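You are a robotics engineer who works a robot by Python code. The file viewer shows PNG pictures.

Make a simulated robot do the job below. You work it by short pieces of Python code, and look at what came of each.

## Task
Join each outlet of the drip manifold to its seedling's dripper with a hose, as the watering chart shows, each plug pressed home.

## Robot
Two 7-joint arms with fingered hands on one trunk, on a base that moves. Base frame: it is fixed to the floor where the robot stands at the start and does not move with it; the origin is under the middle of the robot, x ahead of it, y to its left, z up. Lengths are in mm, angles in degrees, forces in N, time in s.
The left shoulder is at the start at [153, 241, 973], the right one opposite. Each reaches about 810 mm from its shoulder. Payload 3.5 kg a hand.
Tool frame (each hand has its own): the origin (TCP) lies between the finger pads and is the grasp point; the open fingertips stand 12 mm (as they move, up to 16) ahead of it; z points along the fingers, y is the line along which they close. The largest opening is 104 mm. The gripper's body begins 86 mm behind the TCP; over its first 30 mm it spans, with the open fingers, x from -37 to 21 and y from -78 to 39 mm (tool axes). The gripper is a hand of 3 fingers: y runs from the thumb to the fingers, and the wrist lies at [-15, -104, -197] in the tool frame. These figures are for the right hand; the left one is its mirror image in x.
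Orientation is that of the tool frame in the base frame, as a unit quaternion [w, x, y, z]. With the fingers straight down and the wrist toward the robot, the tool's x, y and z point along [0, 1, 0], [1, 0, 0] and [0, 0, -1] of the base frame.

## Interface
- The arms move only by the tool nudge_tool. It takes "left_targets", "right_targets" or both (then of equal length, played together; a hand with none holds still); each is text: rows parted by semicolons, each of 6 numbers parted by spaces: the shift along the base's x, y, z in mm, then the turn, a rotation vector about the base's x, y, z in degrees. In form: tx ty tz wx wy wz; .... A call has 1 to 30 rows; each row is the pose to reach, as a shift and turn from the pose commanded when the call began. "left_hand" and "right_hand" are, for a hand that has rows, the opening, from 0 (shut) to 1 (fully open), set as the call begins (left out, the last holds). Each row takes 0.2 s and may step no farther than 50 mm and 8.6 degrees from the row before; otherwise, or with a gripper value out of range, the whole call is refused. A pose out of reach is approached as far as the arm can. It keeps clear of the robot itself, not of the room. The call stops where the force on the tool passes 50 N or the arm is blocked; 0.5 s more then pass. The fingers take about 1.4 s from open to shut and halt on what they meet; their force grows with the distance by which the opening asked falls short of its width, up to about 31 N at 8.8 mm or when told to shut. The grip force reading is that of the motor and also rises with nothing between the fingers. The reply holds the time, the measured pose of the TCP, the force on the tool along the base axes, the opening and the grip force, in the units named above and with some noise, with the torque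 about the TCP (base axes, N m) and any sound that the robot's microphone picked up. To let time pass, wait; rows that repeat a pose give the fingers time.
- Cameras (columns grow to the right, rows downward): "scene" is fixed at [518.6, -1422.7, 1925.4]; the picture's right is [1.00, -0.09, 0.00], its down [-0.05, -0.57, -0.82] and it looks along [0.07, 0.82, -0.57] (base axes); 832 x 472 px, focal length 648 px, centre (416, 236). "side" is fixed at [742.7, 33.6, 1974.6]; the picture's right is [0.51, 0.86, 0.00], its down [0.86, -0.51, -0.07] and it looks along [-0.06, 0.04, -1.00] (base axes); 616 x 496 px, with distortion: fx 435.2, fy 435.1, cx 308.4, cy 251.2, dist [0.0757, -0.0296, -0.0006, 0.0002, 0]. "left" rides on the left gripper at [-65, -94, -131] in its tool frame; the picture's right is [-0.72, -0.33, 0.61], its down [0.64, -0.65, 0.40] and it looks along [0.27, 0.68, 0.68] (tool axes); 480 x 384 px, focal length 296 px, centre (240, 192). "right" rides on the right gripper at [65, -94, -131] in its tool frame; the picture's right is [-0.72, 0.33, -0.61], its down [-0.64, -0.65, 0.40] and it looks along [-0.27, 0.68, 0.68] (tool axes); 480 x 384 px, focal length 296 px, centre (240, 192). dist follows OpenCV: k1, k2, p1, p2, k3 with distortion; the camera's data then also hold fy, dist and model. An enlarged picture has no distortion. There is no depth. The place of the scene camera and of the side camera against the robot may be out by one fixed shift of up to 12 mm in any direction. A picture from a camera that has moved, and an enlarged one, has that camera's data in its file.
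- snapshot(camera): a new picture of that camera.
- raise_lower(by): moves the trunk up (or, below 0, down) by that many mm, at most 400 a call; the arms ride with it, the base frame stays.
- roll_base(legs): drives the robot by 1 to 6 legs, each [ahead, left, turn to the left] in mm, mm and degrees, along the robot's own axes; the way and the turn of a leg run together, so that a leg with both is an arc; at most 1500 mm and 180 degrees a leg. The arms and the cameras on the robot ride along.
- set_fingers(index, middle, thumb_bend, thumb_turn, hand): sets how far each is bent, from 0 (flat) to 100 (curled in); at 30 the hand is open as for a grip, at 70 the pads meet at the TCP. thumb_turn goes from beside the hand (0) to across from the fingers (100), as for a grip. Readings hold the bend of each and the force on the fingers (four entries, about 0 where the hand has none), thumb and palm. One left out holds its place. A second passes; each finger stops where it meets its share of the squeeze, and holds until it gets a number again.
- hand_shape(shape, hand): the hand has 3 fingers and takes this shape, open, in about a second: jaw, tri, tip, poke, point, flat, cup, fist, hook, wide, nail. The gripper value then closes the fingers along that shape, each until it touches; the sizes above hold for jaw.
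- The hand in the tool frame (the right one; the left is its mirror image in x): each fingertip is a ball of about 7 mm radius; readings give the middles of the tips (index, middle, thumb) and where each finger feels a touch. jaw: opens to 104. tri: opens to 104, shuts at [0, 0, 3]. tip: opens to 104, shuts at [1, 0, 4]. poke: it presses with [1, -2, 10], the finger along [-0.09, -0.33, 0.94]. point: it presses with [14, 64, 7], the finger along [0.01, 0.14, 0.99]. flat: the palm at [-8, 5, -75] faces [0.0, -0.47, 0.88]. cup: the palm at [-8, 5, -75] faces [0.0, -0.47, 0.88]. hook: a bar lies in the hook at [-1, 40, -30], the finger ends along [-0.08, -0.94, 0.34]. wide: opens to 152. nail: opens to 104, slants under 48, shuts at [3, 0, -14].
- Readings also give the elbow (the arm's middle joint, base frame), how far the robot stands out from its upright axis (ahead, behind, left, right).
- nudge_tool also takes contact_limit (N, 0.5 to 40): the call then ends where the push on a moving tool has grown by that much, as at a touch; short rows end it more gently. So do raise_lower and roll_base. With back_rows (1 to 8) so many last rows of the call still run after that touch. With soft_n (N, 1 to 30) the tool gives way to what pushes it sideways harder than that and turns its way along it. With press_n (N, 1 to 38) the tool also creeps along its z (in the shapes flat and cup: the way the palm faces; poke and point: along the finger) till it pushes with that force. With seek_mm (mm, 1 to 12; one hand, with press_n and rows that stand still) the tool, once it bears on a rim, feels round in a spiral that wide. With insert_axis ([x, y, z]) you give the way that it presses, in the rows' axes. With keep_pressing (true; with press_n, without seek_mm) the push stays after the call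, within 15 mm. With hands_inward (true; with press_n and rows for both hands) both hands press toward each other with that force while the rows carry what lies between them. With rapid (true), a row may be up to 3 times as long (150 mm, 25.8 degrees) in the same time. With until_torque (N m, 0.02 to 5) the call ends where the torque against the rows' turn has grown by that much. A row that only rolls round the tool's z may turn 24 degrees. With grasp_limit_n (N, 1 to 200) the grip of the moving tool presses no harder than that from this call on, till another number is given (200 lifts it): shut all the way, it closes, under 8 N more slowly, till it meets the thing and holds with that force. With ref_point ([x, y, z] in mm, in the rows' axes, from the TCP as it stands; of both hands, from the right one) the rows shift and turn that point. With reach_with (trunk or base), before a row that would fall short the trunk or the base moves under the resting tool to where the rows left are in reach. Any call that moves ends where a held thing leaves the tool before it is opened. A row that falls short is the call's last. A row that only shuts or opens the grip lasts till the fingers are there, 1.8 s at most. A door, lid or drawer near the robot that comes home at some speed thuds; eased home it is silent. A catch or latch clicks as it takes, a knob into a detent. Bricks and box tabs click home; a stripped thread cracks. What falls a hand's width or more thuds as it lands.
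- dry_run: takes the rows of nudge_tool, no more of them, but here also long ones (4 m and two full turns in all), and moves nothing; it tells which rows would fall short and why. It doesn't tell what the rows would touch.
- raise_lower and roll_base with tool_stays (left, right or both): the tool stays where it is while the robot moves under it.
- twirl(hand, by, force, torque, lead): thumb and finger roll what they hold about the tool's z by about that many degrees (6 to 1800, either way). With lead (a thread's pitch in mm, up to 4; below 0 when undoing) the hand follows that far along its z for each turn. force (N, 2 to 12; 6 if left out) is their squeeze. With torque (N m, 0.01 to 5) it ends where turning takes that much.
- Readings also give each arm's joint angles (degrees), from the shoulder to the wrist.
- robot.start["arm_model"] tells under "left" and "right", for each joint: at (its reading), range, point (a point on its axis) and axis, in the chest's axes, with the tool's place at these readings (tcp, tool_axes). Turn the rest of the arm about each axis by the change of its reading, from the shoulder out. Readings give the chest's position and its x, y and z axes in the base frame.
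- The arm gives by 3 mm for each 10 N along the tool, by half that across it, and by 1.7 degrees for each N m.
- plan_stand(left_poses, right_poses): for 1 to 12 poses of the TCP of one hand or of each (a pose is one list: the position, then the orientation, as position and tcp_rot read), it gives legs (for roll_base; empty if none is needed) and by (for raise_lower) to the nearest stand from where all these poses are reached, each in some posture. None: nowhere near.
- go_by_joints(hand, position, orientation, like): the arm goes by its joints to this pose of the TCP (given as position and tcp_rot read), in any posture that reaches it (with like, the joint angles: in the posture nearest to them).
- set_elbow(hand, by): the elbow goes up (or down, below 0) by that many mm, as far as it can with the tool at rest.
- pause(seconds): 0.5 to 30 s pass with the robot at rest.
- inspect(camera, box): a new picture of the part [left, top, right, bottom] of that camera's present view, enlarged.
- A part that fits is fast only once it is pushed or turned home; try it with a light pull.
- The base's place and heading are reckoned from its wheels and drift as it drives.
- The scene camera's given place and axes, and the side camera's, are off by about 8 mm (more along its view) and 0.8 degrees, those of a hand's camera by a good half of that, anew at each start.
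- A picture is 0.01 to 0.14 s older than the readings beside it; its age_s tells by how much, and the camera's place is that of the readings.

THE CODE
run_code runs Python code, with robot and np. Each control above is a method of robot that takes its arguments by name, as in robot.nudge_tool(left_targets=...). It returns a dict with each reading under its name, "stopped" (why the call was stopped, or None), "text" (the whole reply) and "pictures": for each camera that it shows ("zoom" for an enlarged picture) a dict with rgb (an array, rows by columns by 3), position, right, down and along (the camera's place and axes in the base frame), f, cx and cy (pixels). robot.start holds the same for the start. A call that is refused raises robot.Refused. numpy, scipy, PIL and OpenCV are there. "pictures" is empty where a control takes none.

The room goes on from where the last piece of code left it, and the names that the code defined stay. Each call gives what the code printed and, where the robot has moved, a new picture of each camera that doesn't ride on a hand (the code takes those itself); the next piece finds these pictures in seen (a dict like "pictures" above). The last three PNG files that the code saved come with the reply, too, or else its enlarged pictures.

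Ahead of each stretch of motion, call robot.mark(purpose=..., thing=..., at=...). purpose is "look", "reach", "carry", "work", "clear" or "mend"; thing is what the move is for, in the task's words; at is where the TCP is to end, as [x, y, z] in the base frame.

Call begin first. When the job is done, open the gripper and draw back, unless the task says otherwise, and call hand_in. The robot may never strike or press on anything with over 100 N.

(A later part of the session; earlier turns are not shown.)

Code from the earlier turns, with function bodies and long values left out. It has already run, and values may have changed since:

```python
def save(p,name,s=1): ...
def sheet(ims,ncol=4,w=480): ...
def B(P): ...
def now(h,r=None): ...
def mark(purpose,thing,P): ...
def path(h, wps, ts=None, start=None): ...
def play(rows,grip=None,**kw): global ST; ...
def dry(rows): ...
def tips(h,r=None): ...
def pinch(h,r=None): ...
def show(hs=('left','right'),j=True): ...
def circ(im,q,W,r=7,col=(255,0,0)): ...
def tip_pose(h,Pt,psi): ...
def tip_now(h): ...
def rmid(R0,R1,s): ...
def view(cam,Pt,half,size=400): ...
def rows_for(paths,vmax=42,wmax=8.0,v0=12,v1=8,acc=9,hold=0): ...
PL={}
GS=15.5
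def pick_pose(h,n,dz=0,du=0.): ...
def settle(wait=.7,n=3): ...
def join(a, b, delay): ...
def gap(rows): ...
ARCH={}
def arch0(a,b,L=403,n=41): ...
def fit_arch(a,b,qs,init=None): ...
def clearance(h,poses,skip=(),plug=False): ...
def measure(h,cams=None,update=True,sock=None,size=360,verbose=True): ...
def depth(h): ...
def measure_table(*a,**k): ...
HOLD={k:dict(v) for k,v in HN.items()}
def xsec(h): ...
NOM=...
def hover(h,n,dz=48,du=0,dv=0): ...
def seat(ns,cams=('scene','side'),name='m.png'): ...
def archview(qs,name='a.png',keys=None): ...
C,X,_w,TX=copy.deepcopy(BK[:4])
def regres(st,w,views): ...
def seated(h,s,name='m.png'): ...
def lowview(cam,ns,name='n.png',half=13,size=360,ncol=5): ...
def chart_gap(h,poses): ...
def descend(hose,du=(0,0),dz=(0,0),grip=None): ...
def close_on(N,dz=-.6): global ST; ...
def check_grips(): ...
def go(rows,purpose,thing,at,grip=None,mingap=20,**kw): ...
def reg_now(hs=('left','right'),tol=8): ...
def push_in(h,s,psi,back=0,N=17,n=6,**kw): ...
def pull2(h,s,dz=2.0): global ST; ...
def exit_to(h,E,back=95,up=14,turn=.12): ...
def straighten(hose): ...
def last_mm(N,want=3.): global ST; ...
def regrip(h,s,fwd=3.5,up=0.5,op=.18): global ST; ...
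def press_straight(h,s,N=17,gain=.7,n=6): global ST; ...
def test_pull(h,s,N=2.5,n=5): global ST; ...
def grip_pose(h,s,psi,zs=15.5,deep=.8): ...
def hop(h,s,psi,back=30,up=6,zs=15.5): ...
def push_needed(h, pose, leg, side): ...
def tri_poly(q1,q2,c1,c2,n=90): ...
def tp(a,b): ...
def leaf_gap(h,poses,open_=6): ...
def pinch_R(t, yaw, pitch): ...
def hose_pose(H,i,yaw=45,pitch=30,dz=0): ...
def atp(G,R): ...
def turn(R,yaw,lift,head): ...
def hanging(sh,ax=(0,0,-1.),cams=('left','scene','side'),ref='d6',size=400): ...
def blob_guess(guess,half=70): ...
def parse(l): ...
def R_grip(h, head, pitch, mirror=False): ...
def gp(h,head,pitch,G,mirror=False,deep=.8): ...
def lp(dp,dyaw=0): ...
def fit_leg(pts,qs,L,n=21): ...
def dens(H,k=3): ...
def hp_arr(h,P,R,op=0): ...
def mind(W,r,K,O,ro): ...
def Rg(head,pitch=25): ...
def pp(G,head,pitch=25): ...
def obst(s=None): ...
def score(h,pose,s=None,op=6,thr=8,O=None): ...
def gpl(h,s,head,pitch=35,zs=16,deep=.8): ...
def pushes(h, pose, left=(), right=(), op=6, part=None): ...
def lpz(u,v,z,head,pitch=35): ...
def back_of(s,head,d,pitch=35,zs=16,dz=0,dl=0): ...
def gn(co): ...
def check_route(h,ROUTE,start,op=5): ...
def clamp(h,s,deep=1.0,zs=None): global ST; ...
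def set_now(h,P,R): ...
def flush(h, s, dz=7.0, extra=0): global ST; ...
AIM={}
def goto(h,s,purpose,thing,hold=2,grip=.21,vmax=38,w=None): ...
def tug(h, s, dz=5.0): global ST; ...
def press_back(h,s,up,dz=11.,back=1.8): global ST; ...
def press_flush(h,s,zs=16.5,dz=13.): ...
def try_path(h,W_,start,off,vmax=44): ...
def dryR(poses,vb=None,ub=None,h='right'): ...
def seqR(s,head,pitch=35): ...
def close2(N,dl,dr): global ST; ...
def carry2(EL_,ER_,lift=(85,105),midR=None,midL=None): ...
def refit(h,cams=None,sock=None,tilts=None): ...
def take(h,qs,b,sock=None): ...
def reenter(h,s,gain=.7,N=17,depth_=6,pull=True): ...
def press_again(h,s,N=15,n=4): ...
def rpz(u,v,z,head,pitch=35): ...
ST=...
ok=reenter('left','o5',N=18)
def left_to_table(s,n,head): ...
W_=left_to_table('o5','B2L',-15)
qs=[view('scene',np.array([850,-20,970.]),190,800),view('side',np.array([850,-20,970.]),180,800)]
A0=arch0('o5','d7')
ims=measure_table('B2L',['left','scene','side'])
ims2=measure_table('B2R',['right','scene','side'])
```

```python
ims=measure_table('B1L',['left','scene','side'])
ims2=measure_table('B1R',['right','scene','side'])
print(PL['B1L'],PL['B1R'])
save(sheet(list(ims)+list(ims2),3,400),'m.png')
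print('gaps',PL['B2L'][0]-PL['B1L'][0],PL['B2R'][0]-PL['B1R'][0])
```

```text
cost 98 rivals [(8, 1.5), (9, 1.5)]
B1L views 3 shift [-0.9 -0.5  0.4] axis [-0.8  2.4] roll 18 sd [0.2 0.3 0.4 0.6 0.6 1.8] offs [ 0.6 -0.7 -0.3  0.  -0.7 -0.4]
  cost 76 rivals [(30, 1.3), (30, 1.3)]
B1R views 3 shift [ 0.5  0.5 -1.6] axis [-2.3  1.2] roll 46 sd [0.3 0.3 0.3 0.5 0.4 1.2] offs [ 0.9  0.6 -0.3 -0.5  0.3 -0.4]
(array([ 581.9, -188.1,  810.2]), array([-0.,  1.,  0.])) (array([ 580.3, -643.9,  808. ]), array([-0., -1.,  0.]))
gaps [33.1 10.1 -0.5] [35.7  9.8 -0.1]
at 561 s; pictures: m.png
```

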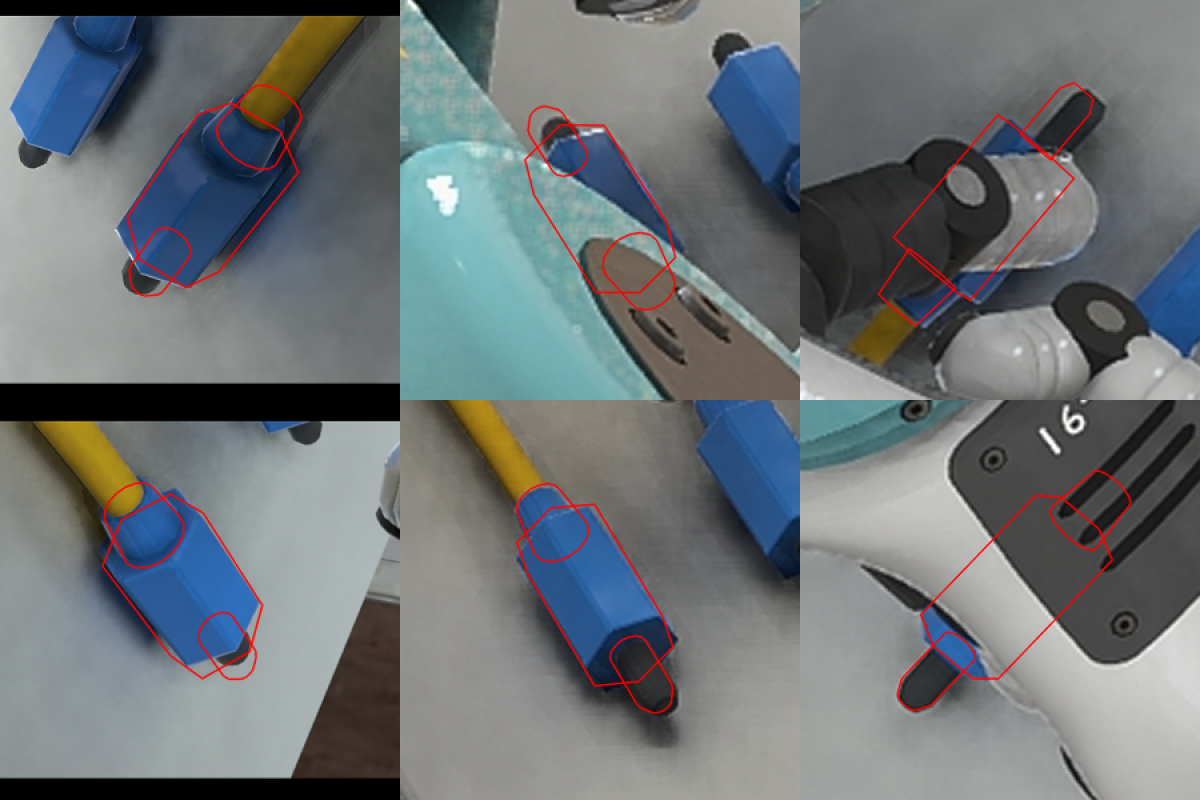

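```python
straighten('B2'); N={'left':'B2L','right':'B2R'}; DU={'left':1.8,'right':.8}
rows=rows_for({h_:path(h_,[pick_pose(h_,N[h_],15,DU[h_])]) for h_ in N},vmax=20,v0=10,v1=5,acc=5)
mark('reach','both plugs of the next hose',pick_pose('right','B2R',0)[0])
play(rows); settle(.3)
for h_ in N:
    cams=[h_,'scene','side']; measure_table(N[h_],cams); straighten('B2')
    print(h_,'pinch-plug',pinch(h_)-(PL[N[h_]][0]-GS*PL[N[h_]][1]),tips(h_)[[0,2]].tolist())
ims=[]
for h_ in N:
    for c in (h_,'side'):
        q=view(c,PL[N[h_]][0]-15*PL[N[h_]][1]-[8,0,0],36,400); im=q['rgb'].copy(); P,R=now(h_)
        for t in tips(h_)[[0,2]]: circ(im,q,B(P+R@t-[0,0,15]),7,(0,255,255))
        ims.append(im)
save(sheet(ims,4,400),'m.png')
```

```text
cost 103 rivals [(138, 1.6), (138, 1.6)]
B2L views 3 shift [-0.1 -0.5 -0. ] axis [0.5 0.8] roll 5 sd [0.2 0.4 0.3 0.5 0.5 1.2] offs [ 0.2  0.6  0.1 -0.3 -0.9  0.6]
left pinch-plug [ 2.3  0.9 13.5] [[0.8, 17.7, 3.9], [-0.3, -18.6, 2.5]]
  cost 63 rivals []
B2R views 3 shift [ 0.8  0.2 -2. ] axis [-1.1  1.1] roll -1 sd [0.3 0.3 0.3 0.6 0.5 0.9] offs [ 1.2  0.7  0.  -0.4  0.4 -0.4]
right pinch-plug [ 1.2  1.1 14.7] [[0.3, 18.4, 4.1], [-0.1, -18.5, 3.6]]
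at 562 s; pictures: scene, side, m.png
```

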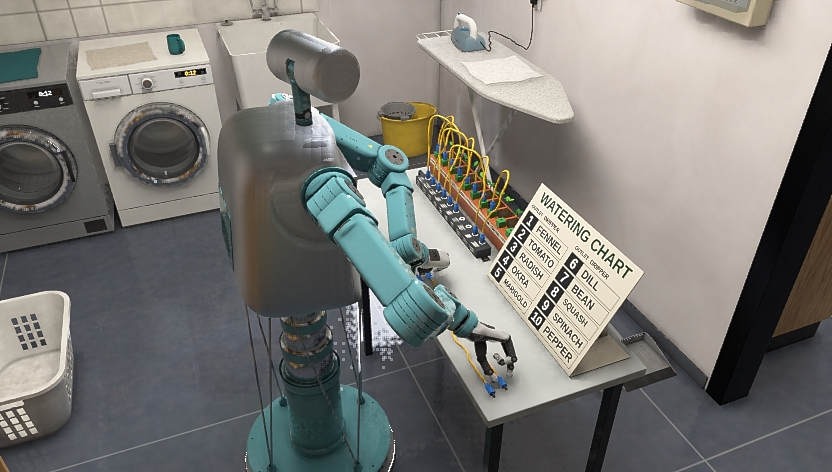

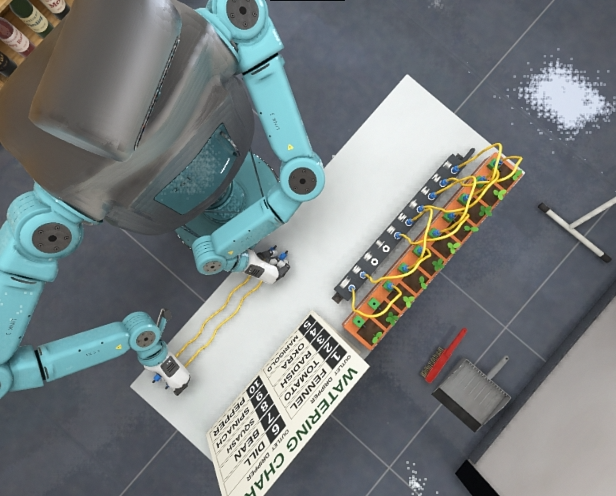

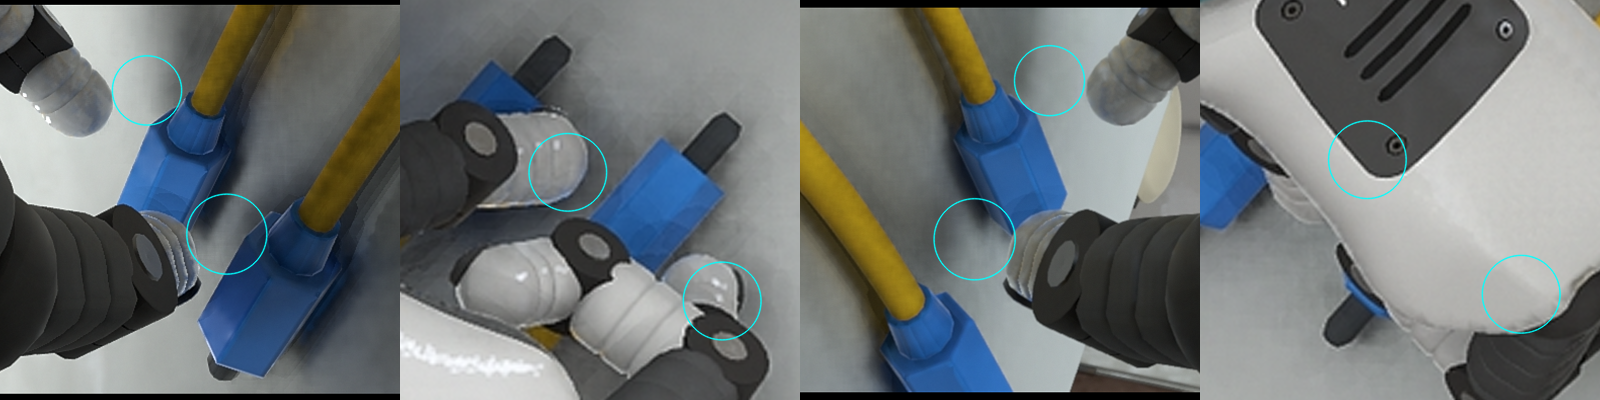

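```python
def down2(dl,dr):
    rows={}
    for h_,d in (('left',dl),('right',dr)):
        P,R=now(h_); d=np.array(d,float); rows[h_]=[(P+d*[j,j,k],R) for j,k in ((.8,.35),(1,.7),(1,.92),(1,1),(1,1))]
    play(rows); show(j=False)
    for h_ in rows: print(h_,ST[h_+'_finger forces'],ST.get(h_+'_touch'),ST[h_+'_bend'])
down2((1.7,0,-15.3),(0,0,-15.0))
settle(.1)
save(sheet([view(c,PL[N[h_]][0]-15*PL[N[h_]][1]-[8,0,0],36,400)['rgb'] for h_,c in (('left','left'),('left','side'),('right','right'),('right','scene'))],4,400),'m.png')
```

```text
t 563.4 stopped None {}
  l pinch [ 619.  -195.8  810.3] F [-0.5 -1.7  4.4] w 22.3 g 0.0 tips [[0.8, 17.7, 3.9], [2.1, -18.7, 3.0]]
  r pinch [ 616.8 -618.4  808.7] F [-0.1  0.   0.9] w 22.7 g 0.0 tips [[0.3, 18.4, 4.1], [-0.1, -18.5, 3.6]]
left [0.0, 0.0, 0.0, 0.0, 4.9, 0.1] [None, None, [-1.5, -22.8, 12.3]] [61.0, 93.0, 61.0, 100.0]
right [0.1, 0.1, 0.0, 0.0, 0.5, 0.0] [None, None, [3.9, -23.5, 12.9]] [60.0, 93.0, 61.0, 100.0]
at 563 s; pictures: scene, side, m.png
```

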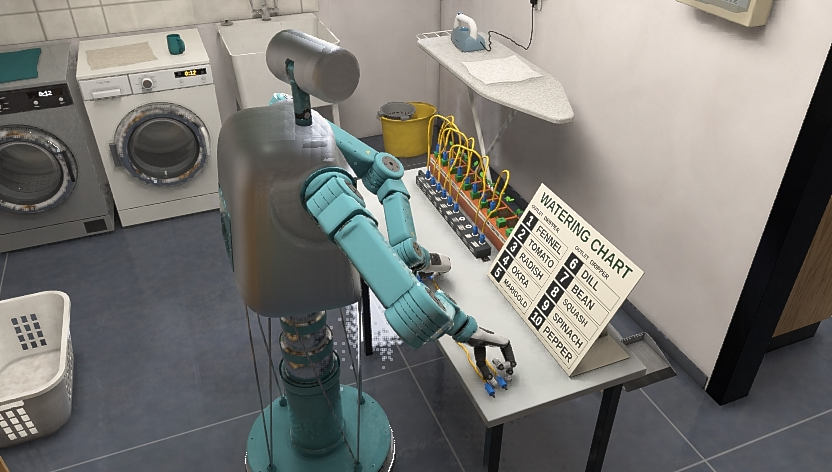

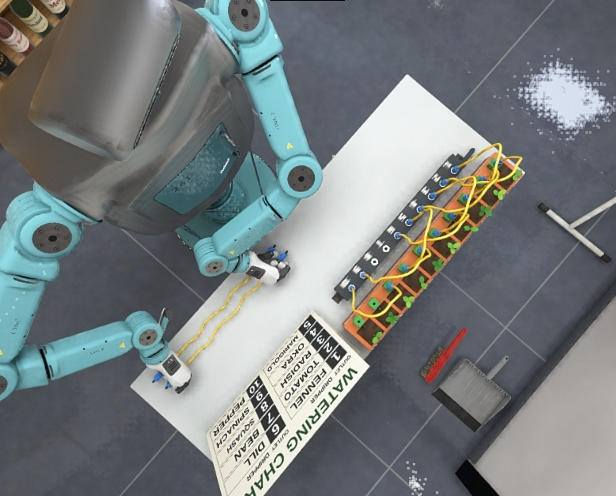

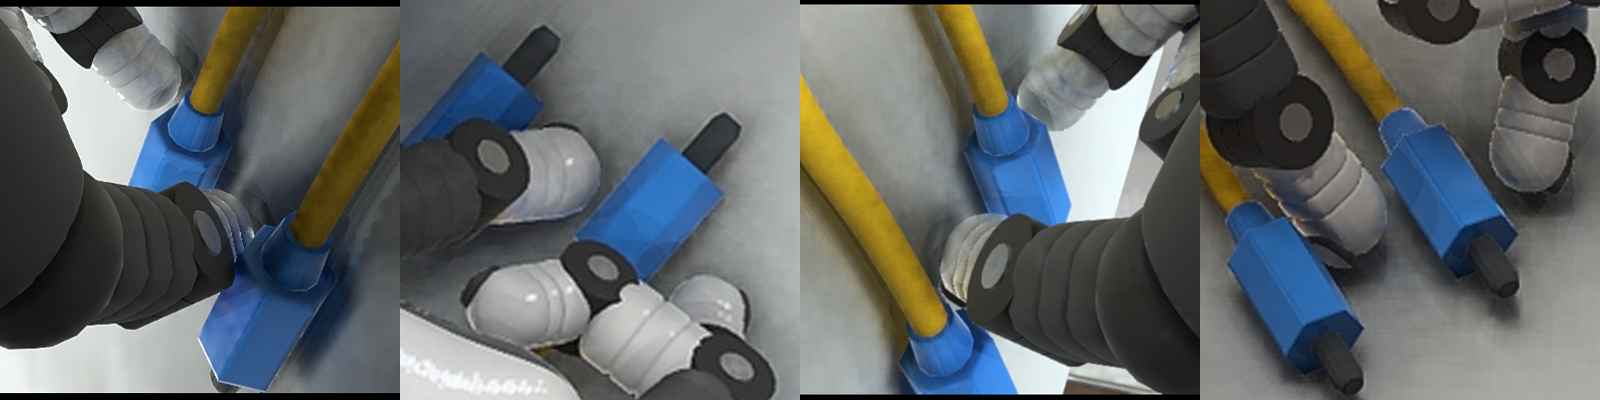

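```python
close2(N,(-.8,0,.1),(-.3,0,-1.5))
print(ST['left_bend'],ST['right_bend'])
check_grips()
```

```text
t 564.8 stopped None {}
  l pinch [ 620.5 -192.7  808.9] F [ 0.2 -0.5  6.1] w 8.5 g 30.0 tips [[-1.0, 10.3, 4.7], [1.7, -12.4, 1.9]]
  r pinch [ 614.3 -618.5  809.4] F [0.2 1.  3. ] w 7.9 g 31.3 tips [[1.0, 10.1, 4.4], [-1.3, -13.2, 1.7]]
left grip from shoulder 14.1 off axis [ 6.  0. -1.] w 8.5 forces [33.2, 0.1, 0.0, 0.1, 29.9, 0.1]
right grip from shoulder 16.0 off axis [-1.3  0.   1.3] w 7.9 forces [25.0, 0.0, 0.1, 0.0, 24.6, 0.0]
[66.0, 96.0, 66.0, 100.0] [67.0, 97.0, 65.0, 100.0]
  cost 125 rivals []
left views 3 shift [-4.5 -0.5  1.1] sd [0.3 0.4 0.4 0.9 0.8 2.4] offs [ 0.3 -0.5 -0.5 -0.7 -0.9  0.1] tip [ 618.5 -168.2  807.3] axis deg [ 3.4 57. ]
left grip: from shoulder 13.4 plug ahead of tips -0.8 w 8.5
index [  2.2  14.9 -13.1] touch [  2.3  13.  -12.5] thumb [ -1.   -7.9 -13.7] touch [  0.8  -2.2 -13.5] hex x dir deg from ahead 26.141131010370103
  cost 55 rivals []
right views 3 shift [-0.5  0.2 -0.7] sd [0.3 0.3 0.4 1.3 1.  1.1] offs [-0.1  0.1  0.1 -0.1  0.   0. ] tip [ 615.  -645.2  808.8] axis deg [  1.5 -57.3]
right grip: from shoulder 16.0 plug ahead of tips 1.0 w 7.9
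index [  0.5  11.6 -15.9] touch [  0.4   8.3 -16.2] thumb [ -3.  -11.7 -15.6] touch [ -0.7  -6.2 -15.7] hex x dir deg from ahead 30.647259295365544
at 565 s; pictures: scene, side, m.png
```

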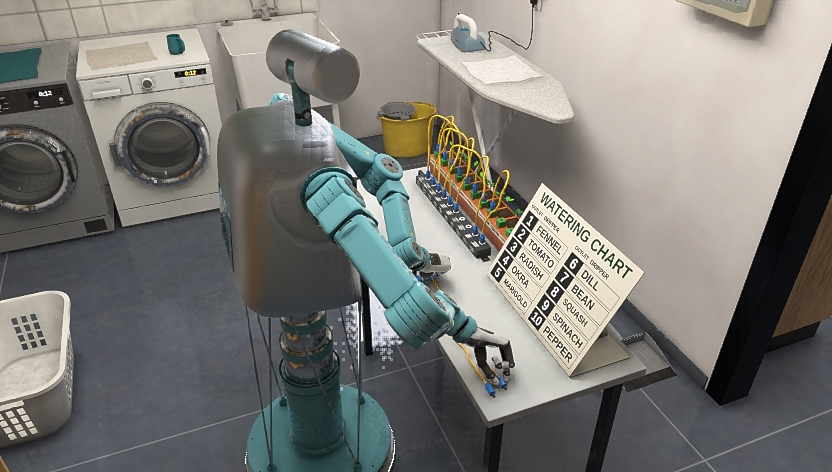

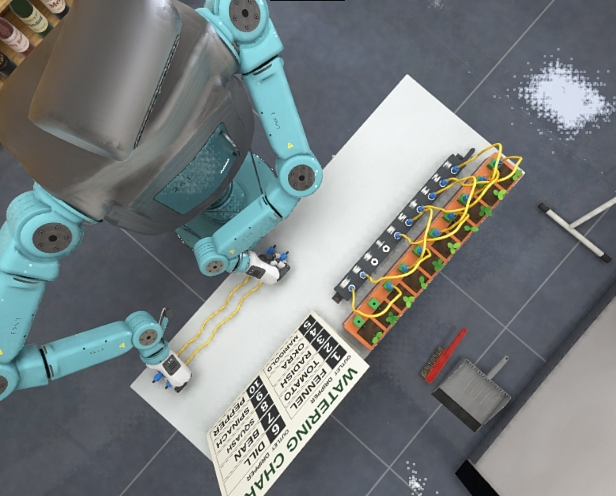

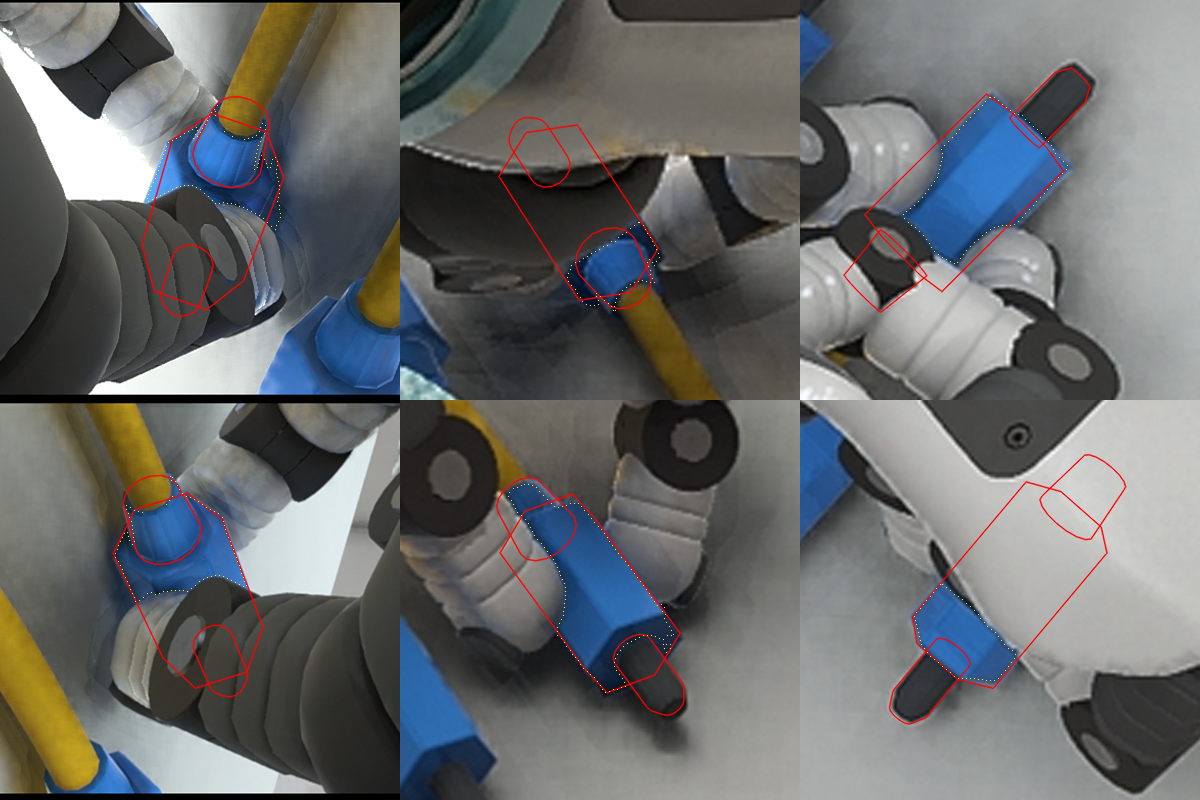

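```python
def centre_hold(h):
    t=tips(h); G=(t[0]+t[2])/2; Hh=HOLD[h]; d=(G-Hh['sh'])@Hh['ax']; a=NOM[h]['ax']; HOLD[h]=dict(sh=G+np.array([0,-.8,0])-d*a,ax=a.copy(),x=Hh['x'])
centre_hold('left')
ER_=tip_pose('right',(772,-126,903),20); EL_=tip_pose('left',(738,110,885),28)
rows=carry2(EL_,ER_)
print(gap(rows),chart_gap('right',rows['right']),clearance('right',rows['right'],plug=True),clearance('left',rows['left'],plug=True))
for hd_ in (8,10,13):
    A9=[tip_pose('right',(815,-118,903),hd_+3),tip_pose('right',(845,-121,902),hd_),tip_pose('right',TX['d9']+[0,0,8],hd_),tip_pose('right',TX['d9']+[0,0,-22],hd_)]
    full={'left':rows['left'][::2]+[EL_]*5,'right':rows['right'][::2]+[ER_]+A9}
    print(hd_,dry(full).split('\n')[0][:200],gap(full)[-5:])
    for p_ in A9[:3]: print('   ',pushes('right',p_,left=('o9','d8'),right=('o10',),op=0),{k:v for k,v in clearance('right',[p_],plug=True).items()})
print(dry(rows).split('\n')[0][:200])
```

```text
20 sep [418, 403, 379, 357, 335, 315, 299, 281, 259, 247]
[111, 106, 101, 91, 84, 79, 75, 73, 73, 74, 77, 81, 87, 92, 96, 95, 89, 81, 76, 74] (105, 'index', 16) {} {}
8 every row is in reach [74, 26, 23, 38, 45]
    {'o10': (-6, 'index', 929)} {'hose o10': (5, 'index', 0), 'hose o9': (8, 'thumb', 0)}
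    {'o9': (4, 'thumb', 948), 'o10': (14, 'middle', 932)} {'hose o10': (-6, 'middle', 0), 'hose o9': (-3, 'thumb', 0)}
    {'o9': (11, 'thumb', 958), 'o10': (17, 'middle', 941)} {'hose o10': (-10, 'middle', 0), 'hose o9': (-9, 'thumb', 0)}
10 every row is in reach [74, 33, 29, 42, 49]
    {'o10': (-6, 'index', 929)} {'hose o10': (5, 'index', 0), 'hose o9': (9, 'thumb', 0)}
    {'o9': (3, 'thumb', 948), 'o10': (15, 'middle', 932)} {'hose o10': (-6, 'middle', 0), 'hose o9': (-2, 'thumb', 0)}
    {'o9': (9, 'thumb', 958), 'o10': (18, 'middle', 941)} {'hose o10': (-8, 'middle', 0), 'hose o9': (-8, 'thumb', 0)}
13 every row is in reach [74, 43, 38, 50, 56]
    {'o10': (-5, 'index', 929)} {'hose o10': (4, 'index', 0), 'hose o9': (9, 'thumb', 0)}
    {'o9': (1, 'thumb', 948), 'o10': (17, 'middle', 932)} {'hose o10': (-7, 'middle', 0), 'hose o9': (0, 'thumb', 0)}
    {'o9': (5, 'thumb', 958), 'o10': (21, 'middle', 944)} {'hose o10': (-5, 'middle', 0), 'hose o9': (-5, 'thumb', 0)}
every row is in reach
at 565 s; pictures: scene, side
```

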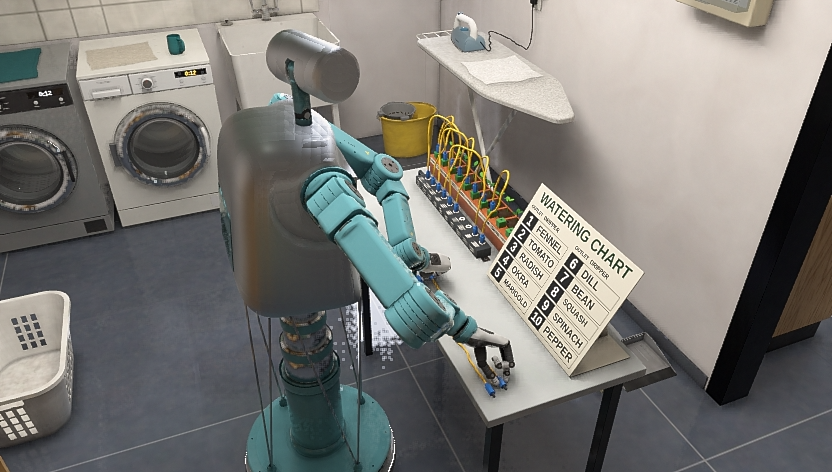

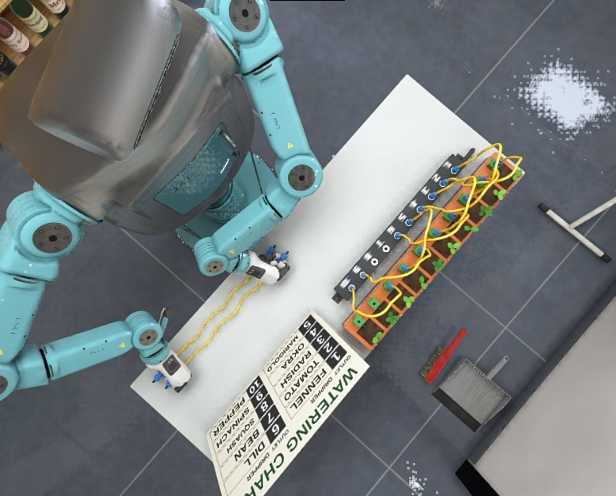

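```python
EL_=tip_pose('left',(738,102,885),38)
rows=carry2(EL_,ER_)
A9=[tip_pose('right',(815,-118,903),13),tip_pose('right',(845,-121,902),10),tip_pose('right',TX['d9']+[0,0,8],10),tip_pose('right',TX['d9']+[0,0,-22],10)]
full={'left':rows['left'][::2]+[EL_]*5,'right':rows['right'][::2]+[ER_]+A9}
tx=dry(full).split('\n')[0][:200]; print(tx,gap(full)[-5:])
if 'every row' in tx and go(rows,'carry','hose 7 to the BEAN dripper and outlet 7',ER_[0]):
    print(ST['left_finger forces'],ST['right_finger forces'])
    reg_now(['right'])
    ims=measure('right',cams=['right','side','scene'],size=400); depth('right'); xsec('right')
    ims+=[view(c,pinch('left'),30,400)['rgb'] for c in ('left','side')]
    save(sheet(ims,5,360),'m.png')
```

```text
20 sep [418, 402, 378, 355, 332, 311, 294, 275, 252, 239]
every row is in reach [84, 44, 41, 55, 61]
t 569.3 stopped None {}
  l pinch [738.7 101.8 908.9] F [-1.1 -0.7  0.4] w 9.4 g 13.9 tips [[-1.0, 10.3, 4.7], [0.3, -12.4, 2.7]] q [51, 68, -90, 126, -19, -64, 170]
  r pinch [ 772.6 -127.2  928.7] F [0.2 0.2 0.2] w 7.3 g 13.6 tips [[1.0, 10.1, 4.4], [0.2, -13.0, 1.4]] q [42, -6, -73, 86, -33, -105, 152]
[12.7, 0.0, 0.0, 0.0, 12.8, 0.1] [19.7, 0.0, 0.0, 0.0, 22.0, 0.0]
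right [('d9', [-0.3, -0.4])]
W [0.9 4.8 0.1] +- [0.7 0.5 0.1] [('r', 'd9', [-0.0, -0.0])]
  cost 46 rivals [(6, 2.2)]
right views 3 shift [2.2 1.7 3. ] sd [0.3 0.3 0.4 0.3 0.3 1.2] offs [ 0.   0.1 -0.2 -0.2  0.3 -0. ] tip [ 775.6 -123.5  904.4] axis deg [1.4 3.2]
right grip: from shoulder 13.4 plug ahead of tips 3.1 w 7.3
index [ -1.8  12.6 -13.5] touch [ -1.6   9.8 -12.7] thumb [ -5.3 -10.4 -13.7] touch [ -2.7  -5.3 -13.1] hex x dir deg from ahead 23.039470606590285
at 570 s; pictures: scene, side, m.png
```

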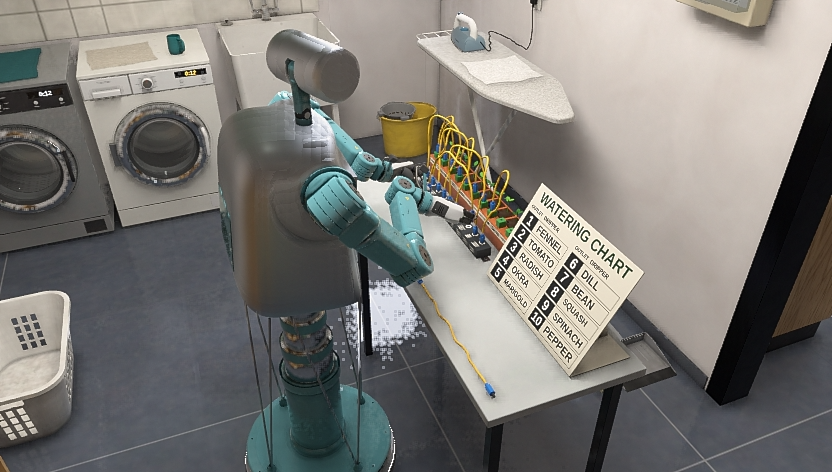

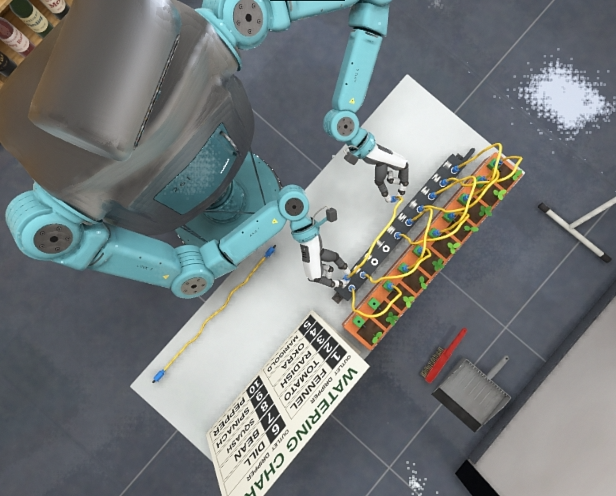

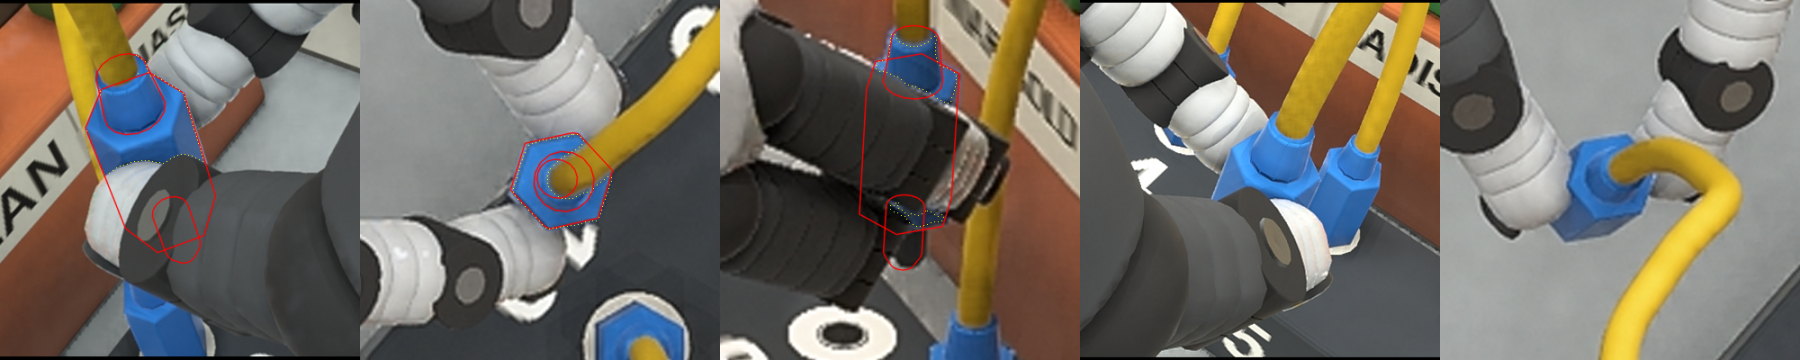

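```python
wp=[tip_pose('right',(815,-118,903),15),tip_pose('right',(845,-121,902),12),tip_pose('right',TX['d9']+[0,0,8],11)]
rows=rows_for({'right':path('right',wp)},vmax=18,v0=6,v1=3,acc=4)
go(rows,'carry','plug of hose 7 to the BEAN dripper',wp[-1][0])
print(ST['left_finger forces'],ST['right_finger forces'])
reg_now(['right'])
ims=measure('right',cams=['right','side','scene'],sock='d9',size=400); depth('right'); xsec('right'); save(sheet(ims,3,400),'m.png')
qs=[view('scene',np.array([830,-60,970.]),170,700),view('side',np.array([830,-60,970.]),170,700)]; save(sheet([q['rgb'] for q in qs],2,700),'a.png')
```

```text
t 571.8 stopped None {}
  l pinch [737.9 101.7 908.7] F [0.3 0.1 0.5] w 9.3 g 14.2 tips [[-1.0, 10.3, 4.7], [0.4, -12.8, 3.1]] q [51, 68, -90, 126, -19, -64, 170]
  r pinch [ 868.1 -127.8  925.7] F [-1.4  0.   0.5] w 6.6 g 14.5 tips [[1.2, 9.8, 4.9], [-0.2, -12.9, 2.9]] q [62, -17, -80, 50, -11, -96, 165]
[12.7, 0.1, 0.0, 0.0, 12.6, 0.1] [12.9, 0.1, 0.0, 0.0, 13.3, 0.0]
right []
  cost 36 rivals [(31, 17.8), (36, 18.7)]
right views 3 shift [-1.1 -1.1 -2.9] sd [0.3 0.3 0.4 0.4 0.5 1.3] offs [ 0.7 -0.1  0.5 -0.4  0.4 -0.1] tip [-1.5 -1.9  6.3] axis deg [-2.2 -3.1]
right grip: from shoulder 15.8 plug ahead of tips 1.9 w 6.6
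index [ -0.5  11.5 -15.7] touch [ -0.8   7.8 -15.5] thumb [ -2.9 -11.2 -15.9] touch [ -2.2  -5.6 -15.4] hex x dir deg from ahead 21.775097066677503
at 572 s; pictures: scene, side, m.png, a.png
```

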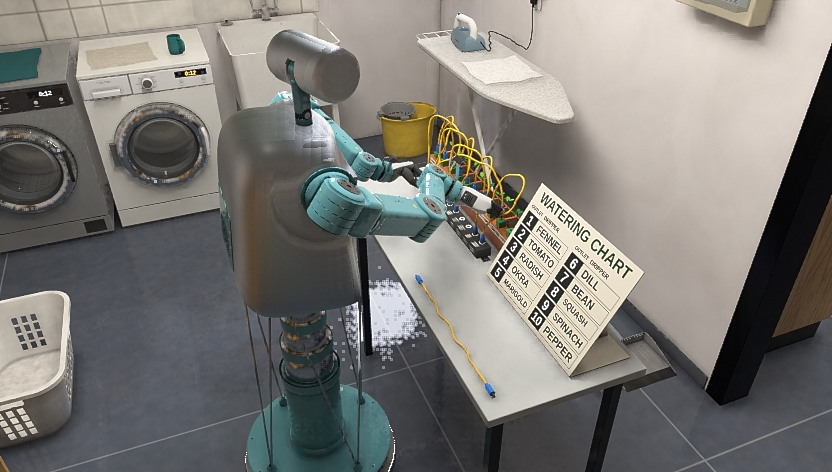

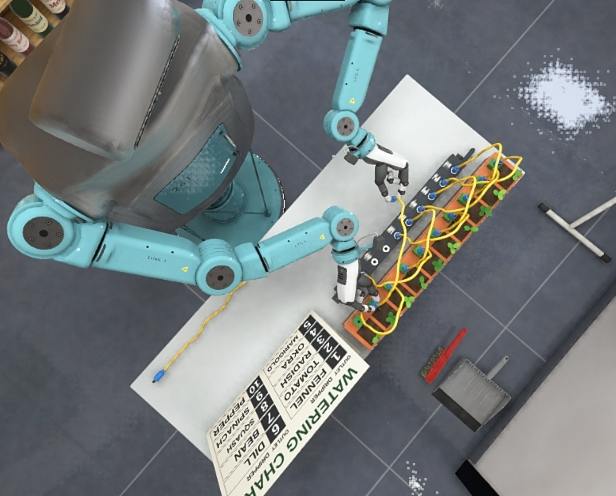

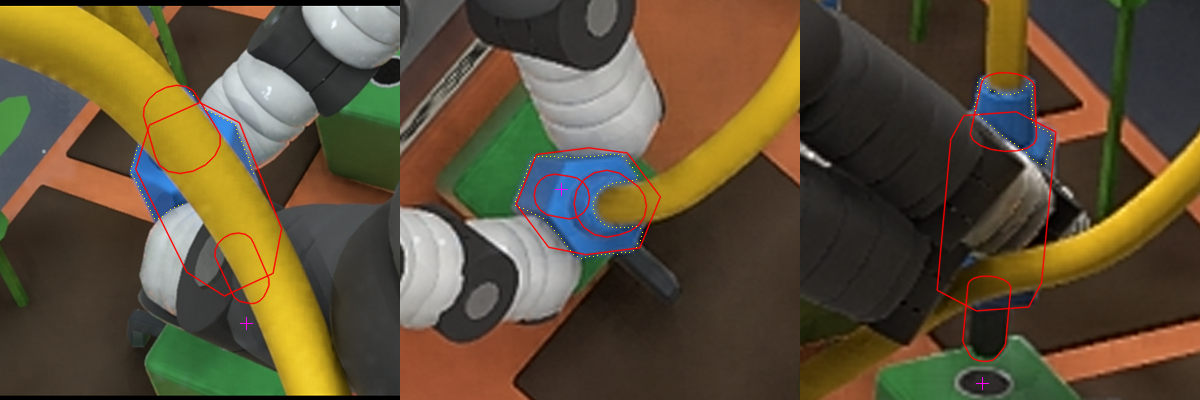

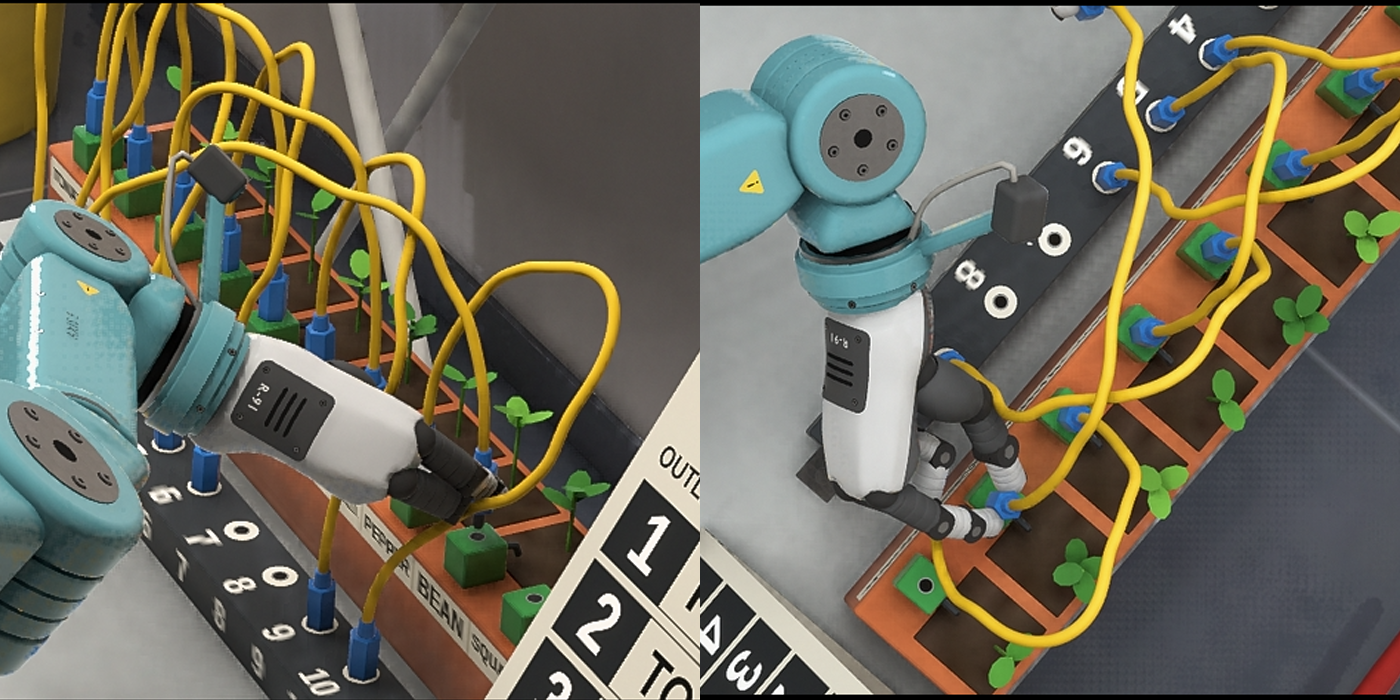

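```python
ok=reenter('right','d9',gain=.9); print(ok,ST['right_grip_width'],ST['right_gripper_force'],ST['right_finger forces'],tips('right')[[0,2]].tolist())
if ok: print(press_again('right','d9',N=16),tips('right')[[0,2]].tolist())
```

```text
t 573.4 stopped None {}
  r pinch [ 868.1 -128.4  914.8] F [-0.5 -0.3  2.9] w 6.0 g 26.1 tips [[1.2, 9.8, 4.9], [-0.2, -12.9, 2.9]]
tip [-0.5 -1.2 -4.6] None
press: None 575.0 heard snap
tip [ -1.6  -1.1 -12.2] F [ 1.3 -1.3 12. ] 4.5 30.2
pull: moved [1.6 1.4 2.8] F [-1.   2.4 -5.4] mean [0.27, 0.68, -2.07] None None
True 3.9 30.8 [24.0, 0.0, 0.0, 0.0, 25.1, 0.0] [[0.7, 9.1, 3.5], [-3.4, -11.3, 1.8]]
press: None 577.3 heard None
moved [-2.5  0.3 -4.3] F [-1.7  0.2 14.2] w 4.0 31.7 [27.0, 0.0, 0.0, 0.0, 27.7, 0.0]
True [[0.7, 9.1, 3.5], [-0.1, -11.3, 1.1]]
at 577 s; pictures: scene, side
```

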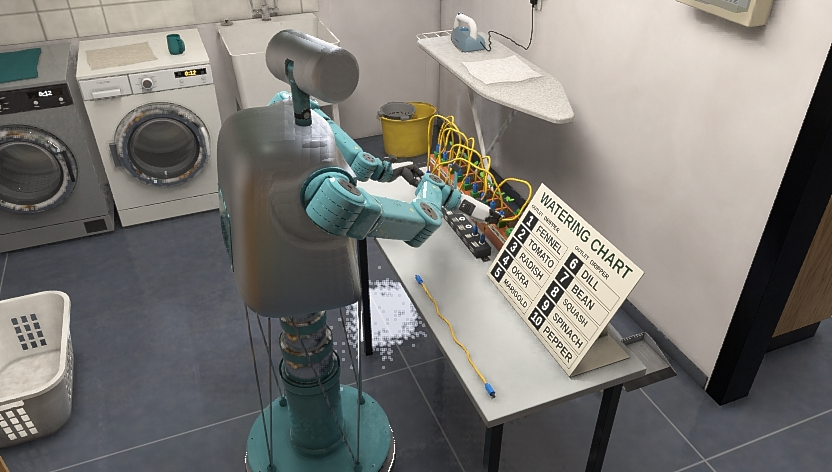

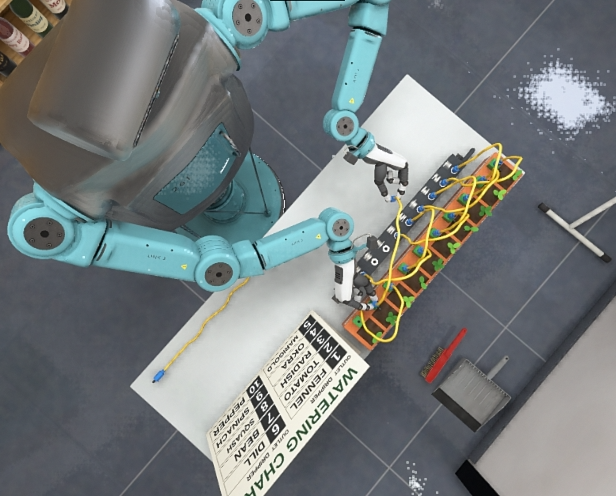

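```python
straighten('B1')
ER=hover('right','B1R',40)
Pa,Ra,dz=AIM['right']; Rq=R_grip('right',22,35); Pr0=Pa+[0,0,dz]; off=now('right')[0]-Pa
WR=[rpz(850,-126,913,11),rpz(815,-120,922,14),rpz(762,-135,926,21),(np.array([700,-250,925.]),rmid(Rq,ER[1],.18)),(np.array([610,-530,890.]),rmid(Rq,ER[1],.8)),ER]
rr=[(Pr0,Ra)]*2+rows_for({'right':path('right',WR,start=(Pr0,Ra))},vmax=44,v0=7,v1=8,acc=7)['right']
print(len(rr),dry({'right':[(P+off,R) for P,R in rr+[pick_pose('right','B1R',-4)]]}).split('\n')[0],chart_gap('right',rr))
wl=[lpz(752,55,893,-30),lpz(783,20,876,-22),lpz(TX['o7'][0]-2,TX['o7'][1],TX['o7'][2]+37,-18)]
rl=rows_for({'left':path('left',wl)},vmax=18,v0=6,v1=3,acc=4)['left']
rows=join({'right':rr},{'left':rl},9)
print(len(rl),len(rows['left']),gap(rows),clearance('left',rl,plug=True))
print(dry({'left':rl+[gpl('left','o7',-18,zs=5)]}).split('\n')[0], score('left',gpl('left','o7',-18),'o7',op=0))
```

```text
23 every row is in reach (70, 'middle', 1)
10 23 [58, 58, 51, 44, 43, 63, 100, 131, 164, 188, 205, 217, 227, 231, 235, 246, 265, 291, 319, 346, 368, 385, 396] {}
left hand would fall short: row 6, 7, 8, 9, 10, 11 (row 6: the arm would meet the other arm; short by 14.0 mm and 2.0 degrees; the last pose is in reach with the trunk moved by 50.0 mm; with reach_with the robot looks for a place from which the rows are in reach) {}
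at 577 s; pictures: scene, side
```

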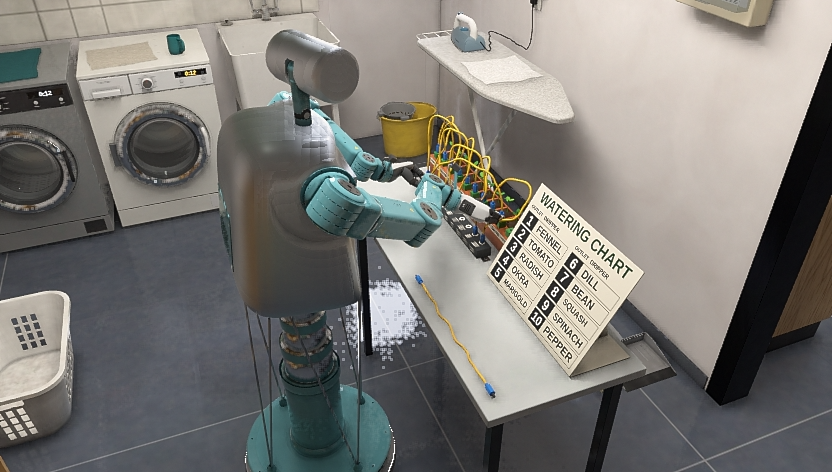

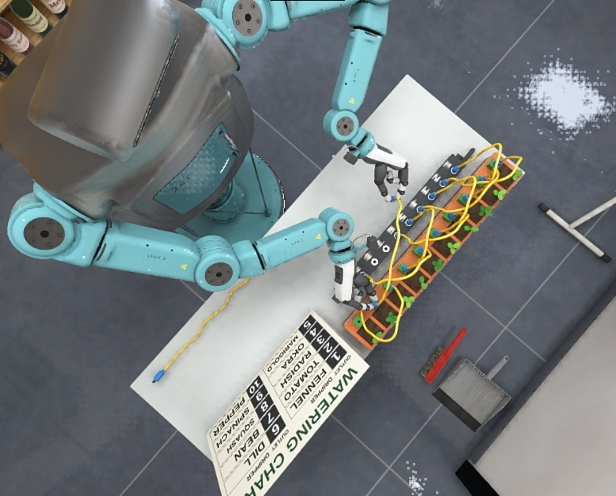

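```python
wl=[lpz(752,55,893,-33),lpz(783,22,876,-27),lpz(TX['o7'][0]-2,TX['o7'][1],TX['o7'][2]+37,-24)]
rl=rows_for({'left':path('left',wl)},vmax=18,v0=6,v1=3,acc=4)['left']
rows=join({'right':rr},{'left':rl},10)
print(gap(rows),clearance('left',rl,plug=True),score('left',gpl('left','o7',-24),'o7',op=5))
AIM.pop('right'); Pm_=now('right'); set_now('right',Pa,Ra)
if go(rows,'carry','plug of hose 7 to outlet 7',wl[-1][0],grip={'right':.2}):
    print(ST['left_finger forces'],ST.get('heard'))
    reg_now(['left'])
    HOLD['left']=dict(NOM['left'])
    qs_,bs=refit('left',cams=['left','scene','side'],tilts=((0,0),(15,0),(-15,0),(0,14),(0,-14)))
    take('left',qs_,min(bs,key=lambda b:b[0])); print(tip_now('left')-TX['o7'])
    seat(['d9','o10','o9','d8'],name='n.png')
else: AIM['right']=(Pa,Ra,dz); set_now('right',*Pm_)
```

```text
[58, 58, 51, 44, 43, 63, 100, 131, 164, 197, 220, 236, 248, 259, 270, 279, 293, 315, 341, 365, 387, 404, 414] {} {'po6': (5, 'index')}
t 582.4 stopped None {}
  l pinch [809.5   9.8 867.5] F [ 0.3  0.3 -0.2] w 9.3 g 14.3 tips [[-1.0, 10.3, 4.7], [0.4, -12.8, 3.1]] q [35, 32, -65, 103, -24, -80, 154]
  r pinch [ 580.2 -629.8  848.8] F [ 0.3  0.  -0.2] w 20.8 g 0.0 tips [[-0.7, 18.1, 4.4], [-0.6, -18.2, 2.6]] q [16, 86, -64, 132, -9, -73, 71]
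[12.7, 0.1, 0.0, 0.0, 12.7, 0.0] None
left [('o8', [0.5, -1.0])]
W [0.  4.3 0.1] +- [0.5 0.4 0.1] [('l', 'o8', [0.0, -0.0])]
(0, 0) cost 66 rivals [(11, 1.5), (11, 1.5)] axis [-1.8  1.8] sh-G [ -0.1  -0.1 -19.3] offs [-0.2 -0.2  0.1 -0.1 -0.2  0.1]
(15, 0) cost 68 rivals [(10, 1.5), (10, 1.5)] axis [-1.8  1.8] sh-G [ -0.1  -0.1 -19.3] offs [-0.2 -0.2  0.2 -0.1 -0.2  0.1]
(-15, 0) cost 67 rivals [(12, 1.5)] axis [-1.8  1.8] sh-G [ -0.1  -0.1 -19.3] offs [-0.2 -0.2  0.1 -0.1 -0.2  0.1]
(0, 14) cost 67 rivals [(11, 1.5), (11, 1.5)] axis [-1.6  2.2] sh-G [ -0.1  -0.1 -19.2] offs [-0.1 -0.1  0.1 -0.1 -0.1  0.1]
(0, -14) cost 67 rivals [(11, 1.5), (11, 1.5)] axis [-1.9  1.7] sh-G [ -0.1  -0.1 -19.3] offs [-0.2 -0.2  0.1 -0.1 -0.2  0.1]
left grip: from shoulder 19.4 plug ahead of tips 1.0 w 9.3
index [  0.3  12.  -19.4] touch [ -0.3   8.1 -19.4] thumb [ -1.8 -11.1 -19.1] touch [ -1.2  -6.2 -18.9] hex x dir deg from ahead 28.07275689135446
[-1.2  2.6  7.1]
  cost 35 rivals [(13, 1.9), (13, 1.9)]
d9 views 2 shoulder [0.1 0.1 0.8] tip [ -0.2  -0.1 -10.2] axis deg [-1.7 -1.2] hex dir 50.26792765590189 sd [0.3 0.4 0.6 0.4 0.4 1. ]
  cost 33 rivals [(12, 2.2), (12, 2.2)]
o10 views 2 shoulder [ 0.2 -0.2  0.9] tip [  0.3   0.5 -10. ] axis deg [0.5 3.7] hex dir 13.970678078902978 sd [0.3 0.4 0.6 0.4 0.3 1. ]
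  cost 34 rivals [(37, 4.6), (37, 4.6)]
o9 views 2 shoulder [0.1 0.  0.7] tip [  0.1   0.  -10.3] axis deg [ 0.1 -0.2] hex dir 59.12355667142446 sd [0.3 0.4 0.6 0.5 0.4 0.7]
  cost 36 rivals []
d8 views 2 shoulder [-0.   0.   0.5] tip [ -0.    0.1 -10.5] axis deg [-0.1  0.4] hex dir 55.110747513838206 sd [0.3 0.5 0.6 0.4 0.3 0.8]
at 582 s; pictures: scene, side, m.png, n.png
```

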